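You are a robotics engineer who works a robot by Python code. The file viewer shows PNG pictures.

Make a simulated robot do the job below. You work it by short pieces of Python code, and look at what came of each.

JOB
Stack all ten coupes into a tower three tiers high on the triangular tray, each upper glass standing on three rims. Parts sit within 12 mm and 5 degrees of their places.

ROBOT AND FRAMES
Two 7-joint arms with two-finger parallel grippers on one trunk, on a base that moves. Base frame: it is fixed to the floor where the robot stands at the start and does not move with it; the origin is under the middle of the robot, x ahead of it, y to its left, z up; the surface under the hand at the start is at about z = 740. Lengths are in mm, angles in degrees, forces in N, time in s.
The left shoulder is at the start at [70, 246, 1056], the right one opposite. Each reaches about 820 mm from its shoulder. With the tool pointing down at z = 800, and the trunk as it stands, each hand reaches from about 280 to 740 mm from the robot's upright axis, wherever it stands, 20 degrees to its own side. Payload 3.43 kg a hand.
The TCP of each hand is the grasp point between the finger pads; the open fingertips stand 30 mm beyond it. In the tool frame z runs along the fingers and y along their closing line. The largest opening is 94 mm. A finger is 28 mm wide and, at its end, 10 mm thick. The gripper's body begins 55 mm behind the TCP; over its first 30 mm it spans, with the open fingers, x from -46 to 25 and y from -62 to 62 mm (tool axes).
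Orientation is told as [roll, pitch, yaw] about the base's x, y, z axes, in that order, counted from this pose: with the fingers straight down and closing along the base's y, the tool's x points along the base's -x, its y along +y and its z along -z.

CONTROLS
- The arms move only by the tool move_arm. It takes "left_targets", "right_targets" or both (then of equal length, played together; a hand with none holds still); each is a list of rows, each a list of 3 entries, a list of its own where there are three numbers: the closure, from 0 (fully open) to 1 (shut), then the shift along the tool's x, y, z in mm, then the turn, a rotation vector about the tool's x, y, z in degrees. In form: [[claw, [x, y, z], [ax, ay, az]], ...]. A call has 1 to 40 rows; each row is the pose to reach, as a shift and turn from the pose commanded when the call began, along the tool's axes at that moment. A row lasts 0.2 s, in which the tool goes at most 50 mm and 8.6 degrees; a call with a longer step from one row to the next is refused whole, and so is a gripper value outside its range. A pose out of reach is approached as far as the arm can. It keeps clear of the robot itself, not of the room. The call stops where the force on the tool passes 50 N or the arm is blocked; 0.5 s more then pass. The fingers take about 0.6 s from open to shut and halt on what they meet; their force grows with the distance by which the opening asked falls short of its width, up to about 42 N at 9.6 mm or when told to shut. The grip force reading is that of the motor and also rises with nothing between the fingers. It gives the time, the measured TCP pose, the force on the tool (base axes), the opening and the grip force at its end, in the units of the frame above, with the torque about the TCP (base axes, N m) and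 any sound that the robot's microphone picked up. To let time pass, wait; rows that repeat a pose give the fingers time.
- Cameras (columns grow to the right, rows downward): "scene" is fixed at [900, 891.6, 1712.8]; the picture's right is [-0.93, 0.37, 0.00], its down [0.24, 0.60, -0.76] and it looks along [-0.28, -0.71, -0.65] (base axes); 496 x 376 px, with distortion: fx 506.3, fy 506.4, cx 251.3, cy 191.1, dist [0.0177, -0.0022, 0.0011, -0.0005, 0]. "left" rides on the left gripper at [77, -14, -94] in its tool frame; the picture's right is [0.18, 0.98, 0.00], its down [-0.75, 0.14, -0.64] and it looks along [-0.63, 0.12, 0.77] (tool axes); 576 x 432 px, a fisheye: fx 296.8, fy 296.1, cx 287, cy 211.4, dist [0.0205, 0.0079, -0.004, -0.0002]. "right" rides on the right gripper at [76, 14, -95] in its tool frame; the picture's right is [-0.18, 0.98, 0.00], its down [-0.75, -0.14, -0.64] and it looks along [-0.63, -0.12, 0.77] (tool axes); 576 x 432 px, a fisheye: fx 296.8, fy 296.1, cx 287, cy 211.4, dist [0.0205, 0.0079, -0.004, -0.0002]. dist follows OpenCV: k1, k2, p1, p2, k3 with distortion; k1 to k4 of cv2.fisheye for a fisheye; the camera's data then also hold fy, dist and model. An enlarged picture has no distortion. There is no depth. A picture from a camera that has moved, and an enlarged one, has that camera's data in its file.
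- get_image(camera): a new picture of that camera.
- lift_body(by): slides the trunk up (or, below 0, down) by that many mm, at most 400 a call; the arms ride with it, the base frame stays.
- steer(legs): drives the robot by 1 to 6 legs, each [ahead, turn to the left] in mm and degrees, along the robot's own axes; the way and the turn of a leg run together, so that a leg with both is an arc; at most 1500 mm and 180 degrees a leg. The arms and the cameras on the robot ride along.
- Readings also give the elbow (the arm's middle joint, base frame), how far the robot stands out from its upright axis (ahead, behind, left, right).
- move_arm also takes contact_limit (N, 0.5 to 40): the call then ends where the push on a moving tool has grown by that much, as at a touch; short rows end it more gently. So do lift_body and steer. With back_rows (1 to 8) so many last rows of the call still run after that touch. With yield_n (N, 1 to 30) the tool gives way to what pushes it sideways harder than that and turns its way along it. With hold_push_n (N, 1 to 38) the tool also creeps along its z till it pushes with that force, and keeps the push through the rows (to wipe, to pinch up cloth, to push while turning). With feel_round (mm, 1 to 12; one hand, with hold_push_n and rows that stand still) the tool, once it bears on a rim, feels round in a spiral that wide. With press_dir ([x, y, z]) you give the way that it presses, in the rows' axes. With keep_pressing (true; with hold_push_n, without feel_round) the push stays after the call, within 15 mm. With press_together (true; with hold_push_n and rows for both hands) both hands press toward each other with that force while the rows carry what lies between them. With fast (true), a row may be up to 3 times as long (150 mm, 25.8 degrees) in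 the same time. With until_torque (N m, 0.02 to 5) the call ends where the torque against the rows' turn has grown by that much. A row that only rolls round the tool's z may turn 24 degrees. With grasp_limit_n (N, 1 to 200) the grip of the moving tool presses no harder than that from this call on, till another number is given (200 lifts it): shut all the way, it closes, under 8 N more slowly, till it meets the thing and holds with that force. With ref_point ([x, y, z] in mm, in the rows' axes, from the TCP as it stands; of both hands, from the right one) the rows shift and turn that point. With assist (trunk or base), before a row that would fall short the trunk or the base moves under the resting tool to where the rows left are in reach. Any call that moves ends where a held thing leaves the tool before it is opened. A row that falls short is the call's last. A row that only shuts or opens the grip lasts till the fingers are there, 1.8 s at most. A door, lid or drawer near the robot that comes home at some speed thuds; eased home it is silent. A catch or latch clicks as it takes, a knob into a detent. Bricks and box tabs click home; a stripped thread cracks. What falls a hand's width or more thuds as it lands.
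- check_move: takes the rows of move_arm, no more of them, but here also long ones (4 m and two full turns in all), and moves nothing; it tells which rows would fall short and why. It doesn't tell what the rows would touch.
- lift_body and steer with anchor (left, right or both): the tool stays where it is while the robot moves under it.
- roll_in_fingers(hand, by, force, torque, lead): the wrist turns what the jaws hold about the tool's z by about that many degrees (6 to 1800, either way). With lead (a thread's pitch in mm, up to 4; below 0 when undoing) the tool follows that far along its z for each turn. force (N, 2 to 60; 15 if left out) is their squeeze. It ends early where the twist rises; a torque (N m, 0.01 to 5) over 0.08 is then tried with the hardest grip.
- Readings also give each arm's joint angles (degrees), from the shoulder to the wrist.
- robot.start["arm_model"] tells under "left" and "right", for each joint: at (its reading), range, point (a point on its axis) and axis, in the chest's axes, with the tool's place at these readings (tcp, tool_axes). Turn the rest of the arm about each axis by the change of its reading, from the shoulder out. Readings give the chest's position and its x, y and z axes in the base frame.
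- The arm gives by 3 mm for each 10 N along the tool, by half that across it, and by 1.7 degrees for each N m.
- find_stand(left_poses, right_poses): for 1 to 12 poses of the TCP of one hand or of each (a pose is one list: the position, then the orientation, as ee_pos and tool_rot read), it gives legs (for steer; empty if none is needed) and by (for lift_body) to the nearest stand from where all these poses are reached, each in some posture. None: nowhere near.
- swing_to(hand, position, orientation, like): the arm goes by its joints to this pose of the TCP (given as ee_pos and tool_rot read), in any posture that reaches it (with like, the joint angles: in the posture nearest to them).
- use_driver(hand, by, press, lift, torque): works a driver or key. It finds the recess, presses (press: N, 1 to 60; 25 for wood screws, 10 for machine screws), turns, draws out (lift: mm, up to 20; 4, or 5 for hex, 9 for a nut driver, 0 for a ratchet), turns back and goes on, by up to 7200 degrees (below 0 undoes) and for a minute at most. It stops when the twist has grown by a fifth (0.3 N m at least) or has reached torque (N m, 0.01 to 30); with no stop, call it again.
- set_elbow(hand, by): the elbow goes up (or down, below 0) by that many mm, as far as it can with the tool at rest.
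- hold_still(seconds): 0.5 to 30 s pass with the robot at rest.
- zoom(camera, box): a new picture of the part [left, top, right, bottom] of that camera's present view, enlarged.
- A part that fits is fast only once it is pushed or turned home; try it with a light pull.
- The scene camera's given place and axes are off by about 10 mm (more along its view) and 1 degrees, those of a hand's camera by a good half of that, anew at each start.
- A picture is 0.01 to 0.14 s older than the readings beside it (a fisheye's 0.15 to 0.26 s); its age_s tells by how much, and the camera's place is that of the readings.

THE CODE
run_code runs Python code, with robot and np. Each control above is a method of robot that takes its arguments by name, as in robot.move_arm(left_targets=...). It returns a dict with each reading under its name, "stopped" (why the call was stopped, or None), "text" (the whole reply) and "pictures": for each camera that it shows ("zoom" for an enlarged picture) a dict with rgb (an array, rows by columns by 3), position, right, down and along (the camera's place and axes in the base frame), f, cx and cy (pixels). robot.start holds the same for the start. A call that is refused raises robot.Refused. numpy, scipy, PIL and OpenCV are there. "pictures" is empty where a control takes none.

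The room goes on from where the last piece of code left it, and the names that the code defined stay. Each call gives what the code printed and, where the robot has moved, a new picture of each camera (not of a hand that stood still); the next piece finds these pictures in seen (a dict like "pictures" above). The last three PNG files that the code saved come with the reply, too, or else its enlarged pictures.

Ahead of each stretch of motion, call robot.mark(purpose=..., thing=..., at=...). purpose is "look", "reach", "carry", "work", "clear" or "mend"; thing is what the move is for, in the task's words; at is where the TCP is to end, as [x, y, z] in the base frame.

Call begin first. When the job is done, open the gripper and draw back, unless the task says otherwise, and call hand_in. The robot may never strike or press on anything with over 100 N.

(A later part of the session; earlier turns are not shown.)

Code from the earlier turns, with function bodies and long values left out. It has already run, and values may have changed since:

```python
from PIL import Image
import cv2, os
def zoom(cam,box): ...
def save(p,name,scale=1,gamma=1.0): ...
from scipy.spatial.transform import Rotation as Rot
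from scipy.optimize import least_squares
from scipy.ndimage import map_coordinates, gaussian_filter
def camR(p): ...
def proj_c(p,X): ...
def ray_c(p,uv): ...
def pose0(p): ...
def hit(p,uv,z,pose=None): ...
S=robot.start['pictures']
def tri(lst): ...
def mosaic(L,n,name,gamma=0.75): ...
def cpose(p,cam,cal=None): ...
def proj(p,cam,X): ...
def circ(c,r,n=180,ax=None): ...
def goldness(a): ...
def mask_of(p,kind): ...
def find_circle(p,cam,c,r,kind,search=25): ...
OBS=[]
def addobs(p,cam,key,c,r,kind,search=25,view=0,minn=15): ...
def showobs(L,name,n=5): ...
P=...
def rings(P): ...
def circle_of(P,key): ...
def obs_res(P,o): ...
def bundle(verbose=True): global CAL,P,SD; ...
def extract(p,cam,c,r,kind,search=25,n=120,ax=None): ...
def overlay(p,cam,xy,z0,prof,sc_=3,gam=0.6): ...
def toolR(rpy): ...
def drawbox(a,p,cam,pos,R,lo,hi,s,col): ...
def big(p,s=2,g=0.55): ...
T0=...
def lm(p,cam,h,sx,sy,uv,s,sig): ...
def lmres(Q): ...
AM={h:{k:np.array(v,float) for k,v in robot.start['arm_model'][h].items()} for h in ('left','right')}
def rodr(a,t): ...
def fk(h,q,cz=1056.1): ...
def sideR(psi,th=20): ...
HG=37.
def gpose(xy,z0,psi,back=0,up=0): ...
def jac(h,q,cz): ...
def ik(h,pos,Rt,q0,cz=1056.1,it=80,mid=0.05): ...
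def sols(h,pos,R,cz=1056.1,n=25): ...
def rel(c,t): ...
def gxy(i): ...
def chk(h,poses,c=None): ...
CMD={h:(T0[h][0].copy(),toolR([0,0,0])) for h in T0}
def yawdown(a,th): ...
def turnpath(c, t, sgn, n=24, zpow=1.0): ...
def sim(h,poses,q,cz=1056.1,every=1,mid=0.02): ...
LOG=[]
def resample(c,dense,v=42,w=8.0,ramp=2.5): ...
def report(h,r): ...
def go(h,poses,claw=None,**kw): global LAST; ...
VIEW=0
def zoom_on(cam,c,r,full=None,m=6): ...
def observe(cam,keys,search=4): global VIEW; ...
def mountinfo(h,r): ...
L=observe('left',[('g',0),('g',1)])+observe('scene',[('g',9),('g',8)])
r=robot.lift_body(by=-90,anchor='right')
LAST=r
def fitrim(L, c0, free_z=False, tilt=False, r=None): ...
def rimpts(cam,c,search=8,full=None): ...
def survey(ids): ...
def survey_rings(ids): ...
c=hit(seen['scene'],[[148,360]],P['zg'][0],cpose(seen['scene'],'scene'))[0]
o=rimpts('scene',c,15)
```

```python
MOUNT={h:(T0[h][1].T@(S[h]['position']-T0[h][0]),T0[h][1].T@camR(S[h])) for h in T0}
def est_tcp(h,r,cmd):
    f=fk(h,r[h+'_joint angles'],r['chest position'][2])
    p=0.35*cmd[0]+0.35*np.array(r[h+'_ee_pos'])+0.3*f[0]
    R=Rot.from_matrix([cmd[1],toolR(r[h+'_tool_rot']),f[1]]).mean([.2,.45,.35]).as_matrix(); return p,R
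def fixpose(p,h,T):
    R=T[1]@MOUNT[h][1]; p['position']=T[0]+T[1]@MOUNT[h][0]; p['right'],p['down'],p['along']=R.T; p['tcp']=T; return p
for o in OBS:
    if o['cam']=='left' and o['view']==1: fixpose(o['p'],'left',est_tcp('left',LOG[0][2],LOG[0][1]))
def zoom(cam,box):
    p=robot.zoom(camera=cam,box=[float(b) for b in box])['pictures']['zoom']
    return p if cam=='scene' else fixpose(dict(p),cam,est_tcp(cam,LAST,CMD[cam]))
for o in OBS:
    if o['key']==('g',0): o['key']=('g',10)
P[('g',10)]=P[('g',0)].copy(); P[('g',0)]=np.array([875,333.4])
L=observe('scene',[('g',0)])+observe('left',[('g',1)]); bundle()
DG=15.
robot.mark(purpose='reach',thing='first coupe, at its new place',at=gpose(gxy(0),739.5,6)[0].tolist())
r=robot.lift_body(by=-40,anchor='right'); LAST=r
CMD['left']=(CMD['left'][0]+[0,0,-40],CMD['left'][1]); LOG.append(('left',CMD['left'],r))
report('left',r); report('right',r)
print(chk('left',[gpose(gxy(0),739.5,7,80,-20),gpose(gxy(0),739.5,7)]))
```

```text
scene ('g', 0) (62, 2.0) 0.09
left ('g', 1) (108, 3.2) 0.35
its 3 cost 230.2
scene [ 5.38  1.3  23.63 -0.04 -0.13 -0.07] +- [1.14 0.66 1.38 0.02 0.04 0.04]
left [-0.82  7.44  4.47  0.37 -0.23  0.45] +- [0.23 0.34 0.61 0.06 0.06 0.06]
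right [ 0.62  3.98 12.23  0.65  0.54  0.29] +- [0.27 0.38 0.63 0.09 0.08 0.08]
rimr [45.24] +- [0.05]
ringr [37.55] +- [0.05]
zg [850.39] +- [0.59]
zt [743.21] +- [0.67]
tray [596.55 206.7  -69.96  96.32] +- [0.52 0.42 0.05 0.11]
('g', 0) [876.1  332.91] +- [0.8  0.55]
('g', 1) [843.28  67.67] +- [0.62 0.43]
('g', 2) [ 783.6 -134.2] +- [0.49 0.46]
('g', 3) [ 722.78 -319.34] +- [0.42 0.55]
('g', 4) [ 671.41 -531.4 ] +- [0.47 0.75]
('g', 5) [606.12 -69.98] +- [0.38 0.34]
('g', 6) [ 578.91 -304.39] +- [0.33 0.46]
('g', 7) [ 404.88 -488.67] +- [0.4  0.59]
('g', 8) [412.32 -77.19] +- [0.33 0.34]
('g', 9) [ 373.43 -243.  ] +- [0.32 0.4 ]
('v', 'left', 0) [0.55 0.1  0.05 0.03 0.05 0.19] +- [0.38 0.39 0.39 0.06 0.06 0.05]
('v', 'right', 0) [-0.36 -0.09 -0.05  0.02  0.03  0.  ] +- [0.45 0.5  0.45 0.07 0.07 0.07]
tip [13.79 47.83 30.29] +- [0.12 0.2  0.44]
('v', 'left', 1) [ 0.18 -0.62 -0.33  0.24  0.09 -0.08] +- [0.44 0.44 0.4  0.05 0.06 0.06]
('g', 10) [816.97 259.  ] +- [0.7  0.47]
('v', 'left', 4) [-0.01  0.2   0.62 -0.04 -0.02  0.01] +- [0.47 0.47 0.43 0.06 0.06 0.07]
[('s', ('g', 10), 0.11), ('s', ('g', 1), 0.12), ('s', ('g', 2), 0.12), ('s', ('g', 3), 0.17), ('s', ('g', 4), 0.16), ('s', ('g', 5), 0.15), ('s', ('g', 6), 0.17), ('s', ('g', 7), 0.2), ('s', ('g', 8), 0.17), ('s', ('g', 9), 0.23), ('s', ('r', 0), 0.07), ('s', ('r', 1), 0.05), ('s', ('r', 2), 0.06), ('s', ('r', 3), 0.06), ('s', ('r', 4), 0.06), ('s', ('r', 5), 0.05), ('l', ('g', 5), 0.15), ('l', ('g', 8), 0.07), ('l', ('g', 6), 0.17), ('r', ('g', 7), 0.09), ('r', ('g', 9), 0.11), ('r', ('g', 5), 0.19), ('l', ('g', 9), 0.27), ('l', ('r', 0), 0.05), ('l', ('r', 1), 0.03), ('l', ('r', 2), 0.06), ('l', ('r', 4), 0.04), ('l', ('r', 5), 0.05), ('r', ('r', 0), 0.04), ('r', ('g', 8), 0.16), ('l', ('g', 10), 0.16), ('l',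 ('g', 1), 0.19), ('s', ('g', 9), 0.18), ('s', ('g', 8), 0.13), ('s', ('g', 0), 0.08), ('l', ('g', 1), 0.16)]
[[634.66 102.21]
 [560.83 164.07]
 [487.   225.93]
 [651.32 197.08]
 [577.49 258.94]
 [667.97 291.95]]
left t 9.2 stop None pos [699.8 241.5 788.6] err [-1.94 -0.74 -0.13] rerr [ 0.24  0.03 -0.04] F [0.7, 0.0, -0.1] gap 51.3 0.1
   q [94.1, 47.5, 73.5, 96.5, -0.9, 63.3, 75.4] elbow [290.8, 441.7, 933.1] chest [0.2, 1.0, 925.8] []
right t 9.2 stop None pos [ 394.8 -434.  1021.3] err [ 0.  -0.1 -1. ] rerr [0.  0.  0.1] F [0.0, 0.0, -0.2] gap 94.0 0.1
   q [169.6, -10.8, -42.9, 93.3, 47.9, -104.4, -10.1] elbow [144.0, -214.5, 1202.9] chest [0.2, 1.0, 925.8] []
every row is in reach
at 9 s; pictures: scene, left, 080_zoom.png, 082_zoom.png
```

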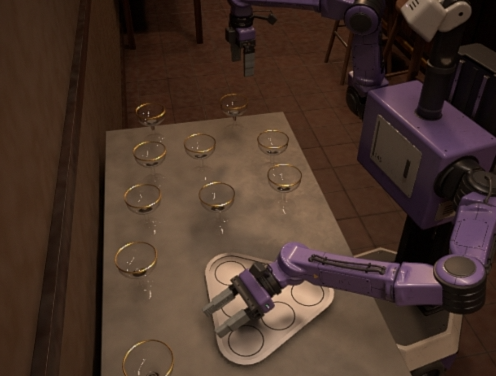

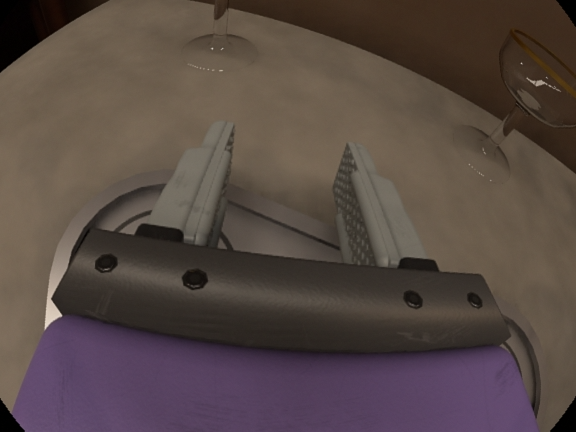

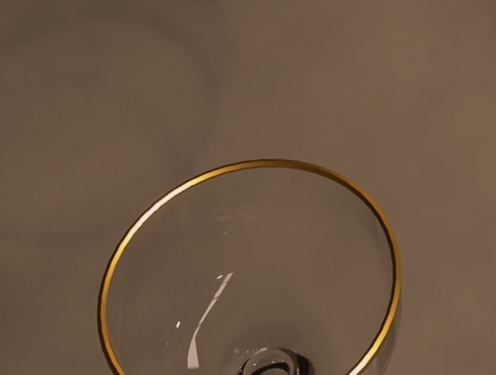

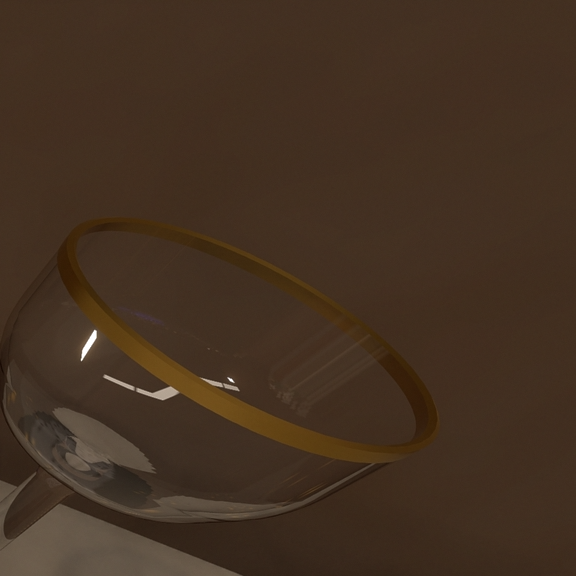

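```python
survey([0])
L=observe('left',[('r',5),('r',3)],3); bundle(False); print(P['zt'],P['zg'],P['tray'],gxy(0))
def footcheck(cam,xy,z0,name=None,s=1.5):
    p=zoom_on(cam,np.r_[xy,z0+15],55); a=big(p,s,0.7)
    for h,rr in ((0,35.7),(22,6),(52,6)):
        for u,v in (proj(p,cam,circ([xy[0],xy[1],z0+h],rr,36))+.5)*s-.5: cv2.circle(a,(int(round(u)),int(round(v))),1,(0,255,0),-1)
    if name: Image.fromarray(a).save(name)
    return a
footcheck('left',gxy(0),739.7,'a.png');
```

```text
g 0 [ 0.01 -0.  ] 62 0.08
left ('r', 5) 0 
left ('r', 3) 0 
its 0 cost 230.2
[743.21] [850.39] [596.55 206.7  -69.96  96.32] [876.1  332.91]
at 9 s; pictures: a.png
```

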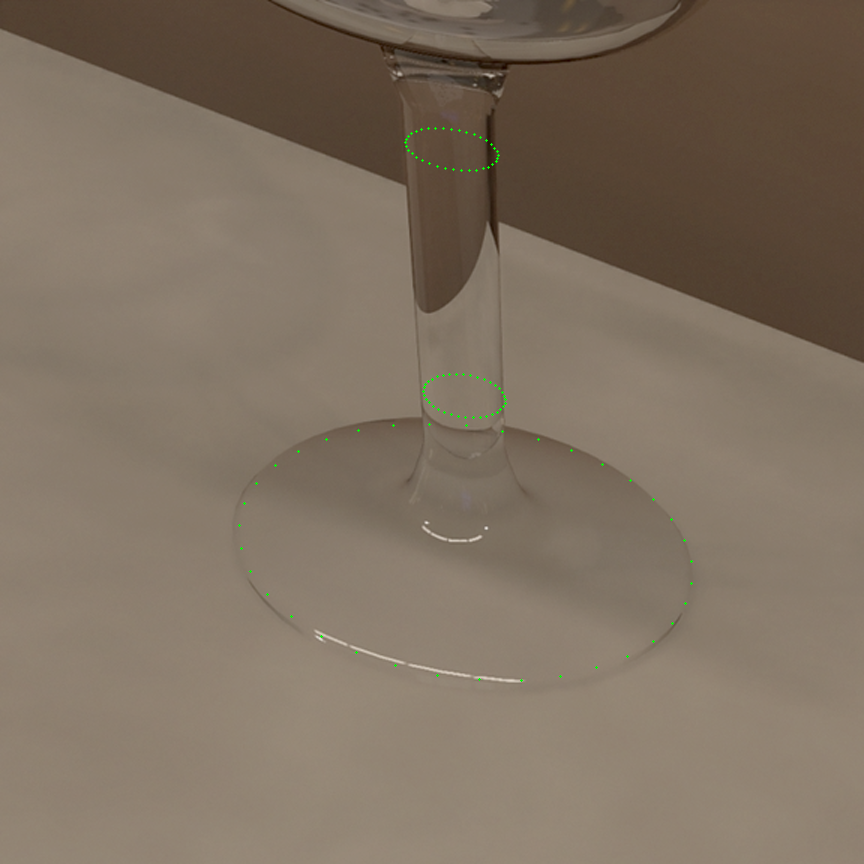

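```python
ZTAB=739.3
def lerp(a,b,f): return (a[0]+(b[0]-a[0])*f,a[1]@Rot.from_rotvec(Rot.from_matrix(a[1].T@b[1]).as_rotvec()*f).as_matrix())
def blend(c,W,rad=30):
    W=[c]+list(W); rad=list(rad) if hasattr(rad,'__len__') else [rad]*len(W); out=[]; cur=c
    def line(a,b): return [lerp(a,b,f) for f in np.linspace(0,1,max(3,int(np.linalg.norm(b[0]-a[0])/8)))[1:]]
    for i in range(1,len(W)-1):
        a,b,d=W[i-1],W[i],W[i+1]; la=np.linalg.norm(b[0]-a[0]); lb=np.linalg.norm(d[0]-b[0])
        s=lerp(b,a,min(.5,rad[i-1]/la)); e=lerp(b,d,min(.5,rad[i-1]/lb))
        out+=line(cur,s)+[lerp(lerp(s,b,f),lerp(b,e,f),f) for f in np.linspace(0,1,10)[1:]]; cur=e
    return out+line(cur,W[-1])
def path(h,W,rad=30,v=40,w=7,ramp=3): return resample(CMD[h],blend(CMD[h],W,rad),v,w,ramp)
rows=path('left',[gpose(gxy(0),ZTAB,7,80,-19),gpose(gxy(0),ZTAB,7)],30,v=26,ramp=4)
sim('left',rows,LAST['left_joint angles'],926,2); print(chk('left',rows))
r=go('left',rows)
```

```text
0 [704. 244. 789.] [94. 47. 73. 96. -1. 63. 76.] 0.0 elb [287. 440. 933.]
2 [721. 261. 789.] [94. 47. 74. 91.  2. 58. 76.] 0.0 elb [288. 439. 932.]
4 [754. 291. 789.] [93. 45. 74. 81.  7. 48. 75.] 0.0 elb [294. 432. 929.]
6 [792. 319. 789.] [92. 41. 74. 68. 14. 37. 73.] 0.0 elb [308. 413. 925.]
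8 [836. 328. 784.] [90. 30. 73. 47. 27. 27. 68.] 0.0 elb [335. 366. 916.]
10 [859. 331. 782.] [87. 20. 71. 27. 48. 18. 53.] 0.0 elb [351. 318. 903.]
11 [862. 331. 781.] [87. 18. 71. 23. 55. 17. 47.] 0.0 elb [353. 307. 900.]
every row is in reach
left t 12.0 stop None pos [861.4 330.9 783.1] err [-0.71 -0.29  1.67] rerr [-0.03 -0.31 -0.19] F [0.6, -0.3, -0.1] gap 51.3 0.0
   q [86.4, 19.0, 74.1, 25.2, 50.1, 17.6, 48.4] elbow [352.3, 315.0, 901.7] chest [0.2, 0.9, 926.0] ["left joints allow a turn about the tool's z of: [250.0, -150.0]"]
at 12 s; pictures: scene, left
```

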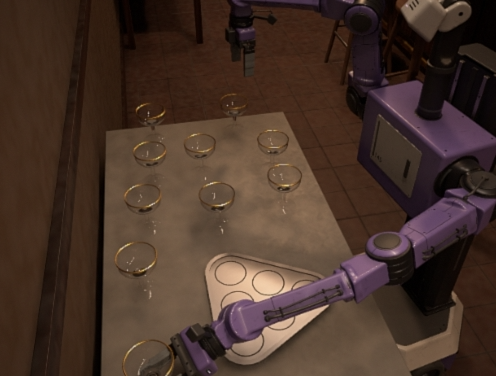

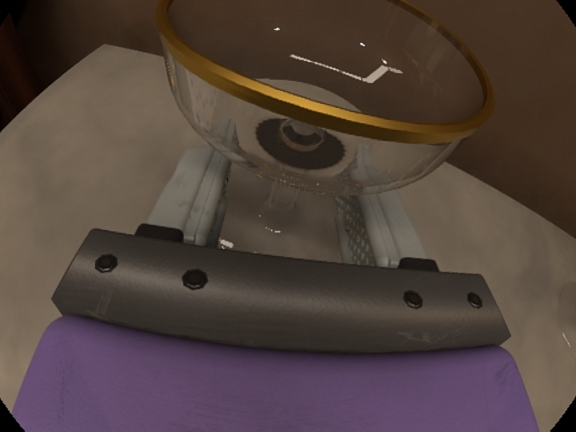

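```python
def handrim(h,guess=None,name=None):
    """rim centre and axis in the tool frame, from the hand camera"""
    p=dict(robot.get_image(camera=h)['pictures'][h]); T=(np.zeros(3),sideR(0)); fixpose(p,h,T)
    c=T[1][:,2]*DG+[0,0,P['zg'][0]-ZTAB-HG] if guess is None else np.array(guess,float); ax=None
    for it in range(4):
        uv=extract(p,h,c,P['rimr'][0],'rim',6 if it==0 else 0,240,ax)
        if len(uv)<20: print('handrim: few points',len(uv)); return None
        c,t,e=fitrim([(p,h,uv)],c,it>0,it>1); ax=Rot.from_rotvec(np.radians([-t[1],t[0],0])).as_matrix()
    if name: showobs([dict(p=p,uv=uv)],name,1)
    print('handrim (level frame: ahead,left,up from TCP)',c,'lean',t,'n',len(uv),'rms',round(e,2))
    return c,t
survey([0]); hr0=handrim('left',name='a.png')
T=est_tcp('left',LAST,CMD['left']); print('expected',sideR(0)@T[1].T@(np.r_[gxy(0),P['zg']]-T[0]))
```

```text
g 0 [-0.08 -0.  ] 57 0.14
handrim (level frame: ahead,left,up from TCP) [14.67 -1.67 67.95] lean [-0.34 -0.3 ] n 106 rms 0.18
expected [14.86 -0.39 67.76]
at 12 s; pictures: a.png
```

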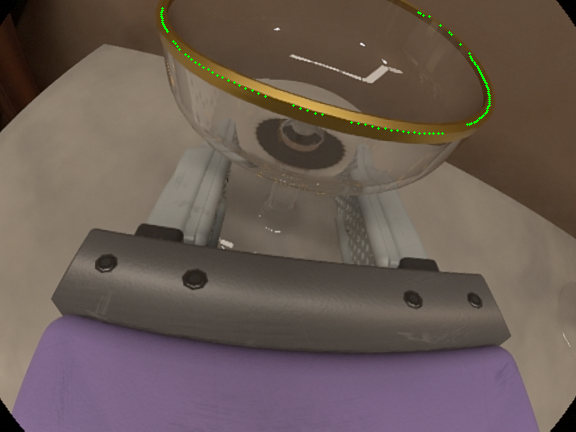

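```python
def grip(h):
    r=go(h,[CMD[h]]*2,1.0,grasp_limit_n=20); return 7<r[h+'_finger_gap']<14
ok=grip('left'); hr1=handrim('left'); survey([0])
if ok:
    RGc=rings(P); ZT_=P['zt'][0]
    robot.mark(purpose='carry',thing='first coupe to the far corner ring of the tray',at=gpose(RGc[5],ZT_,7)[0].tolist())
    rows=path('left',[gpose(gxy(0),ZTAB,7,0,34),gpose(RGc[5],ZT_,7,0,32),gpose(RGc[5],ZT_,7,0,10)],[22,22],v=28,ramp=4)
    r=go('left',rows)
```

```text
left t 15.1 stop None pos [862.6 332.9 782. ] err [0.49 1.71 0.57] rerr [0.03 0.   0.09] F [0.0, 0.5, 0.9] gap 12.0 16.4
   q [86.3, 18.4, 74.2, 24.2, 52.0, 17.6, 46.5] elbow [353.6, 313.0, 899.1] chest [0.4, 1.2, 926.0] ["left joints allow a turn about the tool's z of: [250.0, -150.0]"]
handrim (level frame: ahead,left,up from TCP) [13.24 -0.47 68.67] lean [-0.07 -0.17] n 114 rms 0.21
g 0 [-0.41  0.28] 61 0.09
left t 18.4 stop None pos [653.7 289.8 791.9] err [-0.28 -0.43 -3.44] rerr [0.06 0.11 0.29] F [1.0, 0.2, -1.5] gap 11.9 20.9
   q [98.7, 60.9, 68.6, 108.9, -2.5, 60.7, 76.6] elbow [236.4, 485.6, 942.4] chest [-0.4, 1.2, 925.8] ["left joints allow a turn about the tool's z of: [290.0, -130.0]"]
at 18 s; pictures: scene, left, 102_zoom.png
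```

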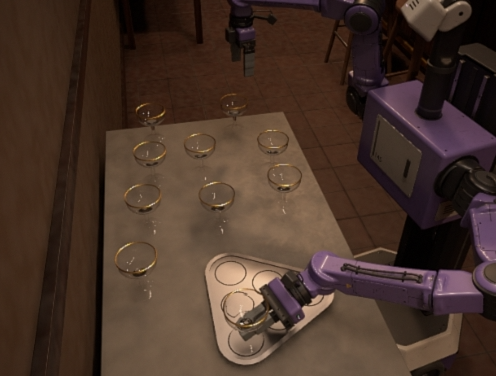

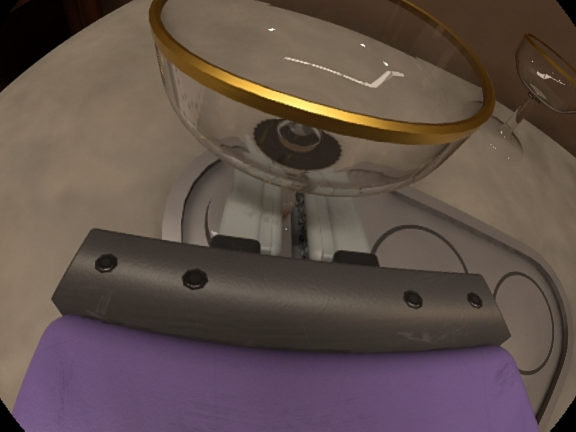

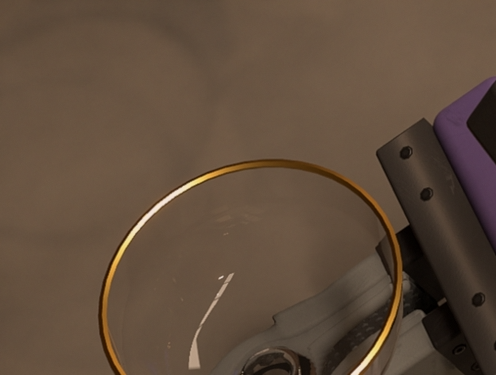

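```python
hr2=handrim('left'); print(fk('left',LAST['left_joint angles'],LAST['chest position'][2])[0],CMD['left'][0]); mountinfo('left',LAST)
L=observe('left',[('r',0),('r',3),('r',5)],3); bundle(False); print(P['zt'],P['zg'],P['tray'],P[('v','left',VIEW)]); print(rings(P))
def held(h,hr):
    T=est_tcp(h,LAST,CMD[h]); c=T[0]+T[1]@sideR(0).T@hr[0]
    o=rimpts('scene',c,5); s=fitrim([o],c) if len(o[2])>20 else None
    print('rim by hand',c,'by scene at that z',s,len(o[2]))
    if s: print('   free',fitrim([o],c,False,True))
    return c,o
c,o=held('left',hr2); save(zoom('scene',[200,280,300,365]),'a.png',2,.7)
```

```text
handrim (level frame: ahead,left,up from TCP) [13.51 -0.51 68.58] lean [-0.26 -0.21] n 122 rms 0.18
[653.48 289.74 792.16] [653.98 290.23 795.34]
cam-derived tcp [651.85 291.02 790.99] vs cmd [-2.14  0.79 -4.35] [-0.01  0.07  0.04] vs reading [-1.85  1.22 -0.91] [-0.07 -0.04 -0.24]
left ('r', 0) (82, 2.15) 0.94
left ('r', 3) (45, 2.4) 0.84
left ('r', 5) 0 
its 2 cost 236.3
[743.55] [850.65] [596.34 206.3  -69.95  96.23] [ 0.26  0.7  -0.33 -0.01 -0.01  0.05]
[[634.43 101.92]
 [560.66 163.71]
 [486.9  225.5 ]
 [651.06 196.7 ]
 [577.29 258.49]
 [667.69 291.48]]
rim by hand [667.24 291.06 861.76] by scene at that z (array([667.42, 292.84, 861.76]), array([0., 0.]), np.float64(0.12163600897568447)) 75
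   free (array([667.43, 292.84, 861.76]), array([0.18, 0.  ]), np.float64(0.11494100378803235))
at 18 s; pictures: a.png
```

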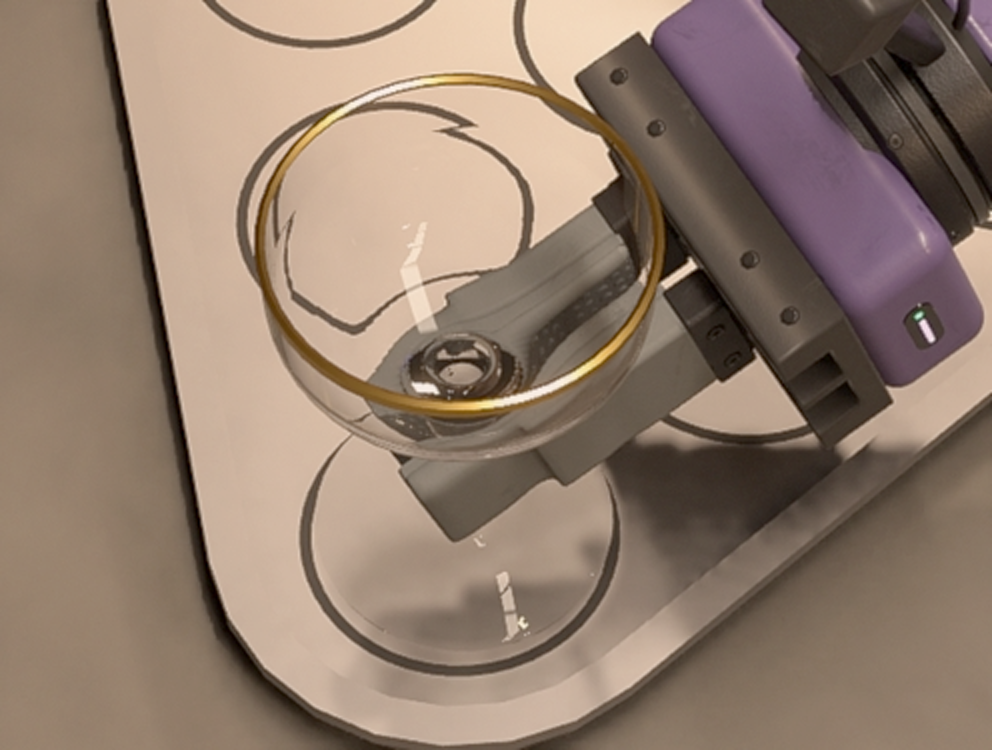

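```python
def meas(h,r=None):
    r=r or LAST; f=fk(h,r[h+'_joint angles'],r['chest position'][2])
    return 0.55*np.array(r[h+'_ee_pos'])+0.45*f[0],Rot.from_matrix([toolR(r[h+'_tool_rot']),f[1]]).mean().as_matrix()
def sync(h,gp=0.7,gr=0.4):
    m=meas(h); CMD[h]=(CMD[h][0]+gp*(m[0]-CMD[h][0]),lerp(CMD[h],m,gr)[1])
def setdown(h,dxy,gap,over=3.0,slow=0.7,lim=2.5):
    c=CMD[h]; zs=[]; z=0
    while z<gap+over:
        z+=max(slow,min(4,(gap-2.0-z)*0.55)); zs.append(z)
    zf=max(gap-2.5,1)
    rows=[(c[0]+np.r_[np.array(dxy)*min(1,z/zf),-z],c[1]) for z in zs]
    r=go(h,rows,contact_limit=lim); sync(h,1,.4); return r
sync('left',1)
r=setdown('left',[0.4,-0.3],6)
hr3=handrim('left'); c,o=held('left',hr3)
```

```text
left t 21.4 stop stopped in row 11 (left hand): the force on the tool changed by as much as was asked; the commanded pose now lies on the row's line, as far along as the tool got pos [655.1 288.4 785.7] err [ 1.1  -1.07  3.17] rerr [-0.07 -0.12  0.07] F [-0.6, -0.5, 0.3] gap 11.9 20.0
   q [97.9, 60.4, 68.4, 108.3, -3.6, 60.6, 77.8] elbow [237.8, 486.8, 941.1] chest [-0.5, 1.1, 925.7] ["left joints allow a turn about the tool's z of: [290.0, -130.0]", "stopped in row 11 (left hand): the force on the tool changed by as much as was asked; the commanded pose now lies on the row's line, as far along as the tool got"]
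handrim (level frame: ahead,left,up from TCP) [13.35 -0.47 68.44] lean [-0.03 -0.1 ] n 125 rms 0.18
rim by hand [668.16 290.12 854.04] by scene at that z (array([667.8 , 290.29, 854.04]), array([0., 0.]), np.float64(0.12843080701068496)) 79
   free (array([667.82, 290.35, 854.04]), array([0.14, 0.24]), np.float64(0.10842594741382733))
at 21 s; pictures: scene, left, 117_zoom.png
```

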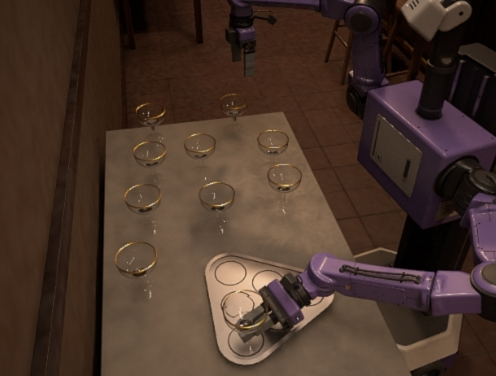

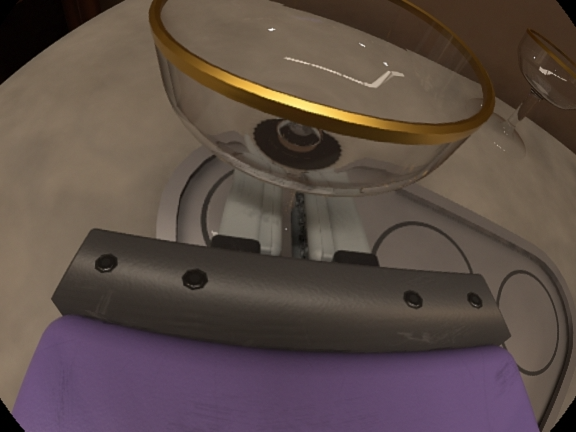

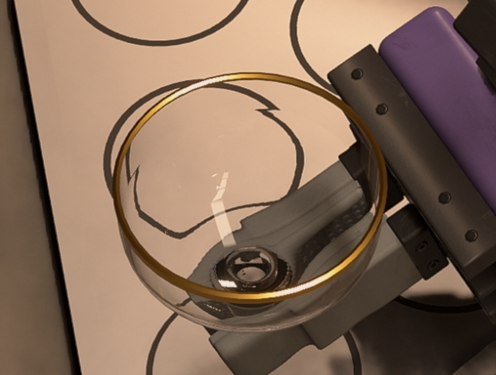

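```python
PROF=np.array([(0,0),(36,0),(36,3),(12,7),(6.5,15),(6,58),(9,63),(24,69),(37,79),(45,93),(46.2,112.3),(0,112.3)],float)
from matplotlib.path import Path as MPath
```

```text
Traceback (most recent call last):
  File "code27", line 3, in <module>
    from matplotlib.path import Path as MPath
ModuleNotFoundError: No module named 'matplotlib'
at 21 s; pictures: none, as the robot has not moved
```

```python
from scipy.ndimage import distance_transform_edt as edt
_im=np.zeros((1200,800),np.uint8); cv2.fillPoly(_im,[np.round(np.c_[PROF[:,0]*2,(PROF[:,1]+240)*2]).astype(np.int32)],1)
_SDF=(edt(_im==0)-edt(_im==1))/2
def gdist(X,base):
    d=X-base; r=np.hypot(d[:,0],d[:,1]); return map_coordinates(_SDF,[(d[:,2]+240)*2,r*2],order=1,mode='nearest')
def boxpts(lo,hi,st=6):
    g=[np.linspace(a,b,max(2,int(abs(b-a)/st)+1)) for a,b in zip(lo,hi)]; return np.stack(np.meshgrid(*g),-1).reshape(-1,3)
def handpts(claw):
    o=max(6,47*(1-claw)); F=[]
    for s in (1,-1): F+=[boxpts([-14,s*o,0],[14,s*(o+10),30],4),boxpts([-14,s*o,-60],[14,s*(o+16),3],4)]
    B=[boxpts([-22,-48,-72],[22,48,-55]),boxpts([-25,-42,-112],[25,42,-72]),boxpts([-46,-25,-110],[-20,25,-60]),boxpts([30,-32,-140],[112,32,-95],10)]
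    return np.vstack(F),np.vstack(B)
GL={i:np.r_[gxy(i),ZTAB] for i in range(10)}; GL[0]=np.array([667.8,290.5,743])
GP=np.vstack([circ([0,0,h],r,48) for r,h in [(36,0),(20,0),(24,69),(37,79),(41,86),(45,93),(45.6,102),(46.2,112)]])
def clear(h,rows,claw,heldid=None,skip=(),q=None,verbose=True):
    cz=LAST['chest position'][2]; qs=sim(h,rows,q if q is not None else LAST[h+'_joint angles'],cz,0); F,B=handpts(claw); best={}
    for k,((p,R),q) in enumerate(zip(rows,qs)):
        pts=fk(h,q,cz)[2]; f=np.linspace(0,1,12)[:,None]
        parts={'fing':(p+F@R.T,0),'body':(p+B@R.T,0),'neck':(p-R[:,2]*(130+60*f),40),'wrist':(pts[5:6],62),'fore':(pts[5]+(pts[3]-pts[5])*f,62),'upper':(pts[3]+(pts[1]-pts[3])*f,70)}
        if heldid is not None: parts['held']=(p+R[:,2]*DG-[0,0,HG]+GP,0)
        for n,(X,rad) in parts.items():
            for i,b in GL.items():
                if i==heldid or i in skip: continue
                d=gdist(X,b).min()-rad
                if d<best.get((n,i),(60,))[0]: best[n,i]=(round(float(d),1),k)
    lo,hi=AM[h]['range'].T; Q=np.array(qs)
    if verbose: print('rows',len(rows),'clear',sorted(best.items(),key=lambda x:x[1])[:8]); print('   qend',Q[-1].round(0),'margin',np.minimum(Q-lo,hi-Q).min(0).round(0),'min|q6|',np.abs(Q[:,5]).min().round(0),'maxstep',np.abs(np.diff(Q,axis=0)).max(0).round(0))
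    return qs[-1]
def back(c,d,up=0): return (c[0]-c[1][:,2]*d+[0,0,up],c[1])
W=[back(CMD['left'],105,-6),(np.array([590,150,812.]),sideR(0)),gpose(gxy(1),ZTAB,-6,95,-8),gpose(gxy(1),ZTAB,-6)]
rows=path('left',W,[28,70,30],v=38,ramp=4)
clear('left',rows,0.5); print(chk('left',rows))
```

```text
rows 17 clear [(('fing', 0), (11.4, 0)), (('fing', 1), (11.9, 16)), (('body', 1), (17.0, 16)), (('body', 0), (19.0, 0)), (('neck', 1), (51.5, 16)), (('wrist', 5), (54.0, 14)), (('fore', 5), (54.0, 14)), (('neck', 0), (54.5, 0))]
   qend [87.  5. 77. 39. 23. 32. 66.] margin [ 67.  28.  70.  14. 141.  85.  95.] min|q6| 32.0 maxstep [ 2.  7.  1. 12.  4.  7.  2.]
every row is in reach
at 21 s; pictures: scene
```

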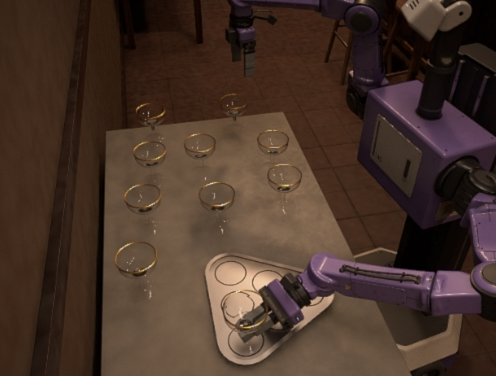

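```python
def release(h,thing,d=95,up=-6,claw=0.5):
    t=back(CMD[h],d,up); robot.mark(purpose='clear',thing=thing,at=t[0].tolist())
    r=go(h,[CMD[h]]*2,[0.78,claw])
    assert r[h+'_finger_gap']>35 and r['stopped'] is None
    r=go(h,path(h,[t],v=26,ramp=3)); sync(h); assert r['stopped'] is None
def where(i,z=None):
    c=GL[i]+[0,0,111.2] if z is None else np.r_[GL[i][:2],z]; o=rimpts('scene',c,5)
    if len(o[2])<20: print('glass',i,'not seen',len(o[2])); return None
    cc,_,e=fitrim([o],c); t=fitrim([o],c,False,True)[1]; print('glass',i,cc,'moved',(cc-c)[:2],'lean',t,len(o[2]),round(e,2)); return cc
release('left','first coupe')
c=where(0); c1=where(1)
assert c is not None and c1 is not None
GL[0][:2]=c[:2]
rows=path('left',[(np.array([595,150,812.]),sideR(0)),gpose(gxy(1),ZTAB,-6,95,-8),gpose(gxy(1),ZTAB,-6)],[70,30],v=38,ramp=4)
clear('left',rows,0.5)
robot.mark(purpose='reach',thing='second coupe',at=rows[-1][0].tolist())
r=go('left',rows); sync('left'); where(1); hr0=handrim('left')
```

```text
left t 22.4 stop None pos [655.3 288.6 785.2] err [ 0.33 -0.27 -0.37] rerr [-0.06 -0.17  0.05] F [0.3, -0.8, 0.1] gap 46.8 0.0
   q [97.8, 60.3, 68.4, 108.3, -3.7, 60.6, 77.9] elbow [237.8, 486.8, 941.1] chest [-0.5, 1.2, 925.7] ["left joints allow a turn about the tool's z of: [290.0, -130.0]"]
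left t 24.2 stop None pos [566.3 278.7 812.7] err [-0.05  0.8   0.7 ] rerr [-0.01 -0.06 -0.06] F [-0.4, 0.3, -0.3] gap 46.8 0.1
   q [103.7, 72.6, 66.4, 129.6, -6.8, 72.5, 71.6] elbow [181.9, 514.2, 941.6] chest [-0.5, 1.1, 925.7] ["left joints allow a turn about the tool's z of: [350.0, -110.0]"]
glass 0 [667.85 290.43 854.2 ] moved [ 0.05 -0.07] lean [0.14 0.19] 85 0.11
glass 1 [842.9  67.3 850.5] moved [ 0.04 -0.19] lean [0.16 0.2 ] 81 0.12
rows 14 clear [(('fing', 1), (11.9, 13)), (('body', 1), (17.0, 13)), (('fing', 0), (27.3, 2)), (('neck', 1), (51.5, 13)), (('wrist', 5), (54.0, 11)), (('fore', 5), (54.0, 11))]
   qend [87.  5. 77. 39. 23. 32. 66.] margin [ 66.  28.  70.  15. 141.  87.  97.] min|q6| 32.0 maxstep [ 2.  7.  1. 12.  4.  7.  2.]
left t 27.5 stop None pos [824.9  67.2 782.3] err [-3.94 -1.76  0.87] rerr [ 0.  -0.   0.1] F [1.0, 0.7, -0.2] gap 46.8 0.0
   q [86.7, 6.4, 78.5, 41.3, 21.0, 33.8, 66.2] elbow [358.2, 250.3, 902.7] chest [-0.5, 1.1, 925.4] ["left joints allow a turn about the tool's z of: [250.0, -150.0]"]
glass 1 [842.89  67.3  850.5 ] moved [ 0.02 -0.19] lean [0.09 0.25] 78 0.11
handrim (level frame: ahead,left,up from TCP) [17.57  1.02 67.18] lean [-0.13 -0.12] n 117 rms 0.17
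at 27 s; pictures: scene, left, 124_zoom.png, 126_zoom.png, 129_zoom.png
```

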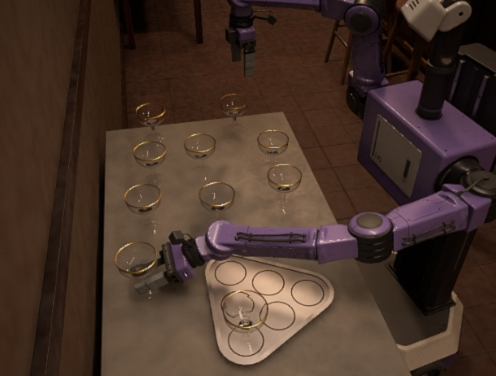

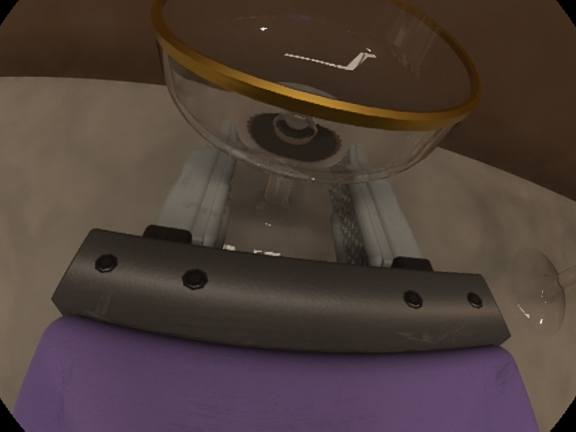

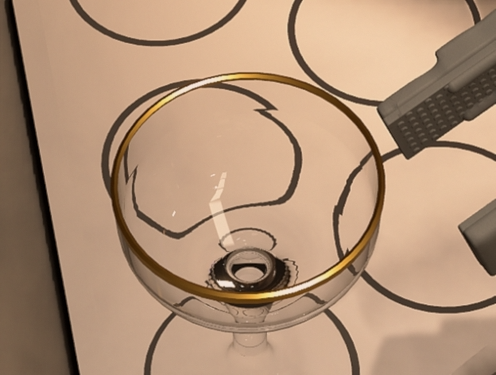

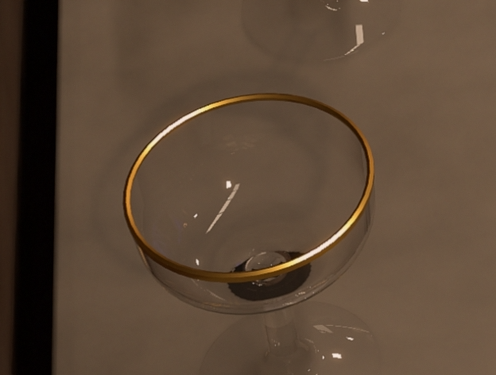

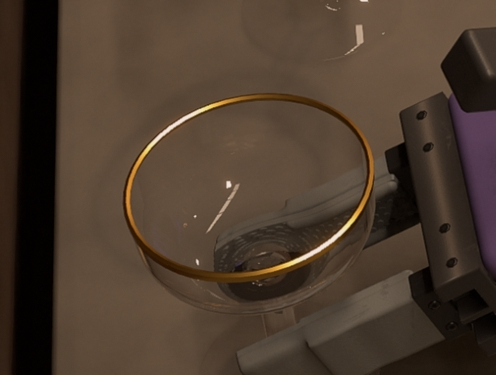

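```python
ZR1=854.2
def ppose(xy,zrim,psi,hr,up=0,off=(0,0)):
    R=sideR(psi); return np.r_[np.array(xy)+off,zrim+up]-R@sideR(0).T@hr[0],R
def grip(h):
    r=go(h,[CMD[h]],1.0,grasp_limit_n=20)
    if r[h+'_finger_gap']>13 or r[h+'_grip_force']<8: r=go(h,[CMD[h]],1.0)
    sync(h); return 7<r[h+'_finger_gap']<14
assert grip('left')
hr=handrim('left'); RGc=rings(P)
tg=ppose(RGc[3],ZR1,3,hr,14,(-1,-5))
rows=path('left',[back(CMD['left'],0,36),ppose(RGc[3],ZR1,0,hr,33,(-3,-40)),tg],[22,40],v=28,ramp=4)
clear('left',rows,1,1); print(chk('left',rows))
robot.mark(purpose='carry',thing='second coupe to the middle back ring',at=ppose(RGc[3],ZR1,3,hr)[0].tolist())
r=go('left',rows); sync('left'); hr=handrim('left'); c,o=held('left',hr); print('target',RGc[3]); where(0)
```

```text
left t 30.1 stop None pos [825.6  68.5 782.4] err [-0.73  0.61  0.49] rerr [ 0.05 -0.    0.09] F [0.8, 0.3, 0.9] gap 11.9 16.1
   q [86.8, 6.5, 78.4, 41.4, 21.0, 33.8, 66.2] elbow [358.2, 250.3, 902.7] chest [-0.5, 1.1, 925.4] ["left joints allow a turn about the tool's z of: [250.0, -150.0]"]
handrim (level frame: ahead,left,up from TCP) [17.38 -0.4  67.79] lean [-0.38 -0.22] n 113 rms 0.14
rows 14 clear [(('held', 0), (9.8, 13)), (('fing', 0), (43.7, 13)), (('body', 0), (52.3, 13)), (('wrist', 5), (54.7, 0)), (('fore', 5), (54.7, 0))]
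   qend [102.  50.  66. 113.  -4.  72.  78.] margin [ 66.  30.  69.  31. 139.  92.  94.] min|q6| 34.0 maxstep [ 3.  6.  1. 12.  5.  6.  4.]
every row is in reach
left t 33.4 stop None pos [633.  191.6 800.2] err [ 0.32  0.41 -0.21] rerr [-0.11  0.19 -0.08] F [0.2, 0.3, -1.5] gap 12.1 20.5
   q [99.4, 50.4, 69.2, 113.1, -4.6, 72.1, 76.3] elbow [274.2, 451.1, 951.4] chest [0.9, 0.6, 926.6] ["left joints allow a turn about the tool's z of: [250.0, -150.0]"]
handrim (level frame: ahead,left,up from TCP) [17.76 -0.63 67.39] lean [-0.26  0.22] n 116 rms 0.13
rim by hand [650.91 191.28 867.35] by scene at that z (array([650.56, 191.52, 867.35]), array([0., 0.]), np.float64(0.18758525461421077)) 77
   free (array([650.61, 191.62, 867.35]), array([0.32, 0.3 ]), np.float64(0.1380907037329733))
target [651.06 196.7 ]
glass 0 [667.85 290.37 854.2 ] moved [ 0.   -0.07] lean [0.25 0.09] 81 0.13
at 33 s; pictures: scene, left, 138_zoom.png, 140_zoom.png
```

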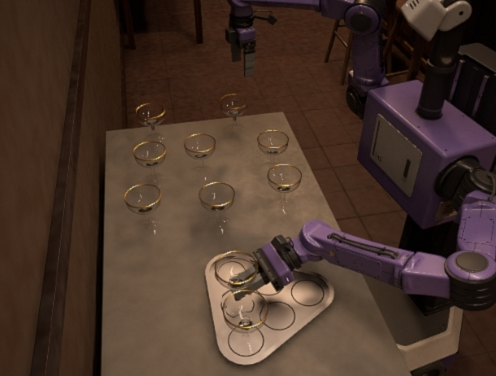

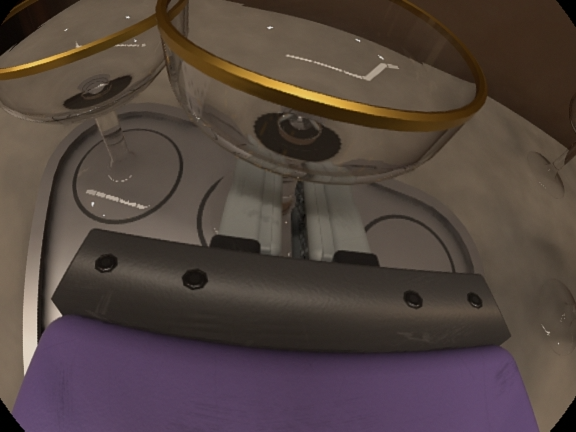

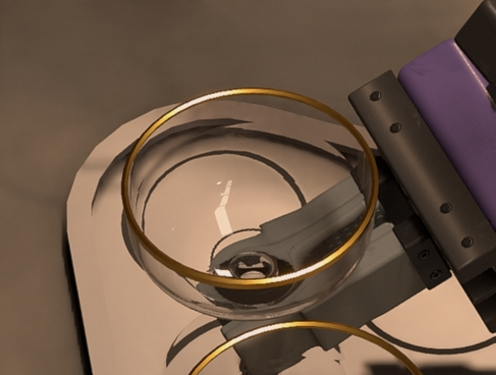

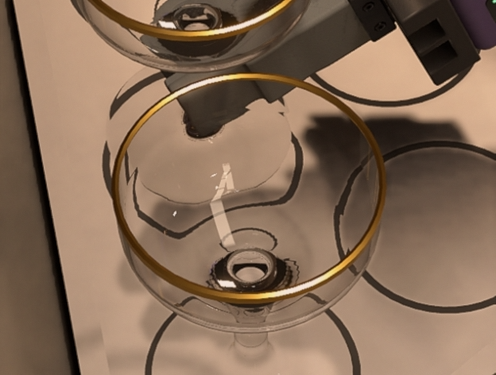

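```python
TG=RGc+[0.1,-0.8]
r=setdown('left',TG[3]-[650.7,191.45],867.35-ZR1)
hr=handrim('left'); c,o=held('left',hr); where(0)
```

```text
left t 36.4 stop stopped in row 12 (left hand): the force on the tool changed by as much as was asked; the commanded pose now lies on the row's line, as far along as the tool got pos [634.4 196.8 787.9] err [1.03 1.36 4.6 ] rerr [-0.03 -0.06 -0.23] F [0.4, -0.5, 1.5] gap 12.1 20.7
   q [98.0, 50.9, 68.5, 112.5, -6.6, 70.9, 78.0] elbow [271.3, 456.5, 944.4] chest [0.6, 0.6, 926.6] ["left joints allow a turn about the tool's z of: [240.0, -140.0]", "stopped in row 12 (left hand): the force on the tool changed by as much as was asked; the commanded pose now lies on the row's line, as far along as the tool got"]
handrim (level frame: ahead,left,up from TCP) [17.51 -0.41 67.7 ] lean [-0.39 -0.08] n 122 rms 0.16
rim by hand [651.9  197.09 855.14] by scene at that z (array([651.84, 198.55, 855.14]), array([0., 0.]), np.float64(0.15296464163292942)) 81
   free (array([651.84, 198.57, 855.14]), array([0.1 , 0.11]), np.float64(0.14705216912532884))
glass 0 [667.86 290.42 854.2 ] moved [ 0.01 -0.01] lean [0.21 0.19] 80 0.15
at 36 s; pictures: scene, left, 145_zoom.png, 147_zoom.png
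```

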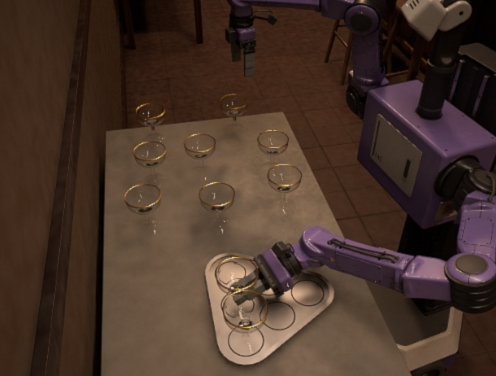

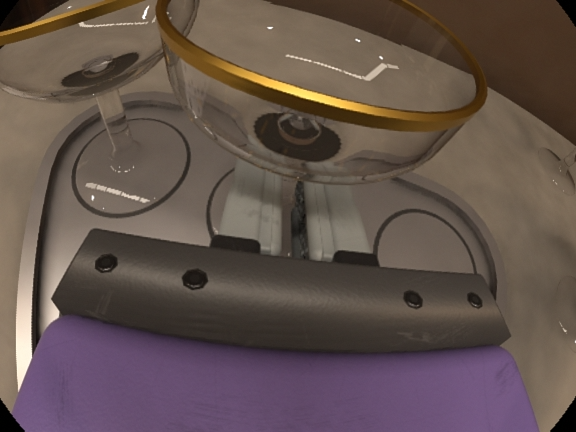

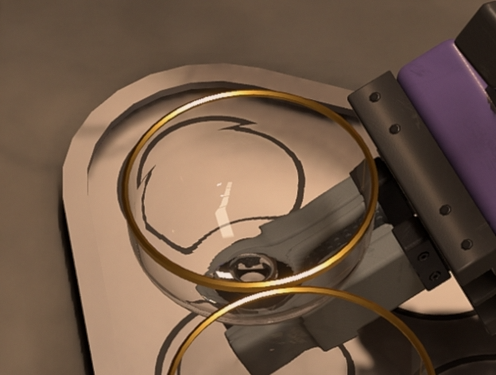

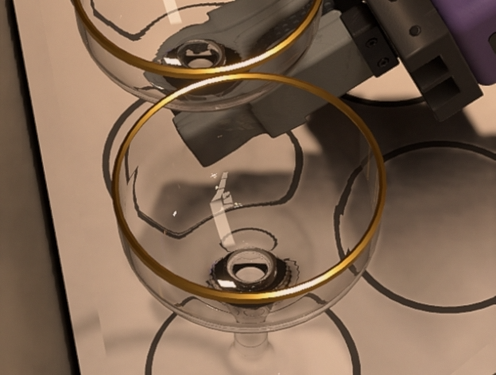

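```python
GL[1]=np.array([651.6,197.8,743.])
release('left','second coupe',85)
c=where(1); where(0); c1=where(5); GL[1][:2]=c[:2]
assert np.linalg.norm(c1[:2]-gxy(5))<2
rows=path('left',[(np.array([535,95,808.]),sideR(-24)),gpose(gxy(5),ZTAB,-47,90,-14),gpose(gxy(5),ZTAB,-47)],[60,30],v=36,ramp=4)
clear('left',rows,0.5); t=chk('left',rows); print(t)
```

```text
left t 37.4 stop None pos [634.6 197.3 785.3] err [ 0.18  0.71 -2.13] rerr [ 0.01 -0.02 -0.07] F [0.1, 0.2, 0.7] gap 47.0 0.1
   q [97.9, 50.8, 68.5, 112.5, -6.7, 71.1, 78.0] elbow [276.1, 453.0, 944.1] chest [0.7, 0.5, 926.6] ["left joints allow a turn about the tool's z of: [240.0, -140.0]"]
left t 39.1 stop None pos [555.5 191.  810.9] err [ 0.84 -1.61  0.37] rerr [-0.02 -0.02 -0.26] F [0.1, 0.5, -0.6] gap 47.0 0.1
   q [103.6, 58.6, 66.1, 130.6, -9.9, 83.3, 74.1] elbow [243.5, 476.8, 958.4] chest [0.7, 0.5, 926.6] ["left joints allow a turn about the tool's z of: [270.0, -140.0]"]
glass 1 [651.59 197.76 854.2 ] moved [-0.01 -0.04] lean [0.06 0.26] 84 0.16
glass 0 [667.86 290.41 854.2 ] moved [ 0.01 -0.02] lean [0.13 0.24] 80 0.11
glass 5 [605.86 -70.45 850.5 ] moved [-0.09 -0.35] lean [0.03 0.18] 85 0.13
rows 14 clear [(('fing', 5), (11.9, 13)), (('body', 5), (17.0, 13)), (('fing', 1), (29.6, 1)), (('neck', 5), (51.5, 13)), (('wrist', 8), (52.7, 13)), (('fore', 8), (52.7, 13)), (('body', 8), (53.6, 9))]
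   qend [ 93.  29.  73. 100.   9.  26.  75.] margin [ 67.  52.  74.  12. 154.  82.  97.] min|q6| 26.0 maxstep [2. 6. 1. 6. 3. 8. 0.]
every row is in reach
at 39 s; pictures: scene, left, 152_zoom.png, 154_zoom.png, 156_zoom.png
```

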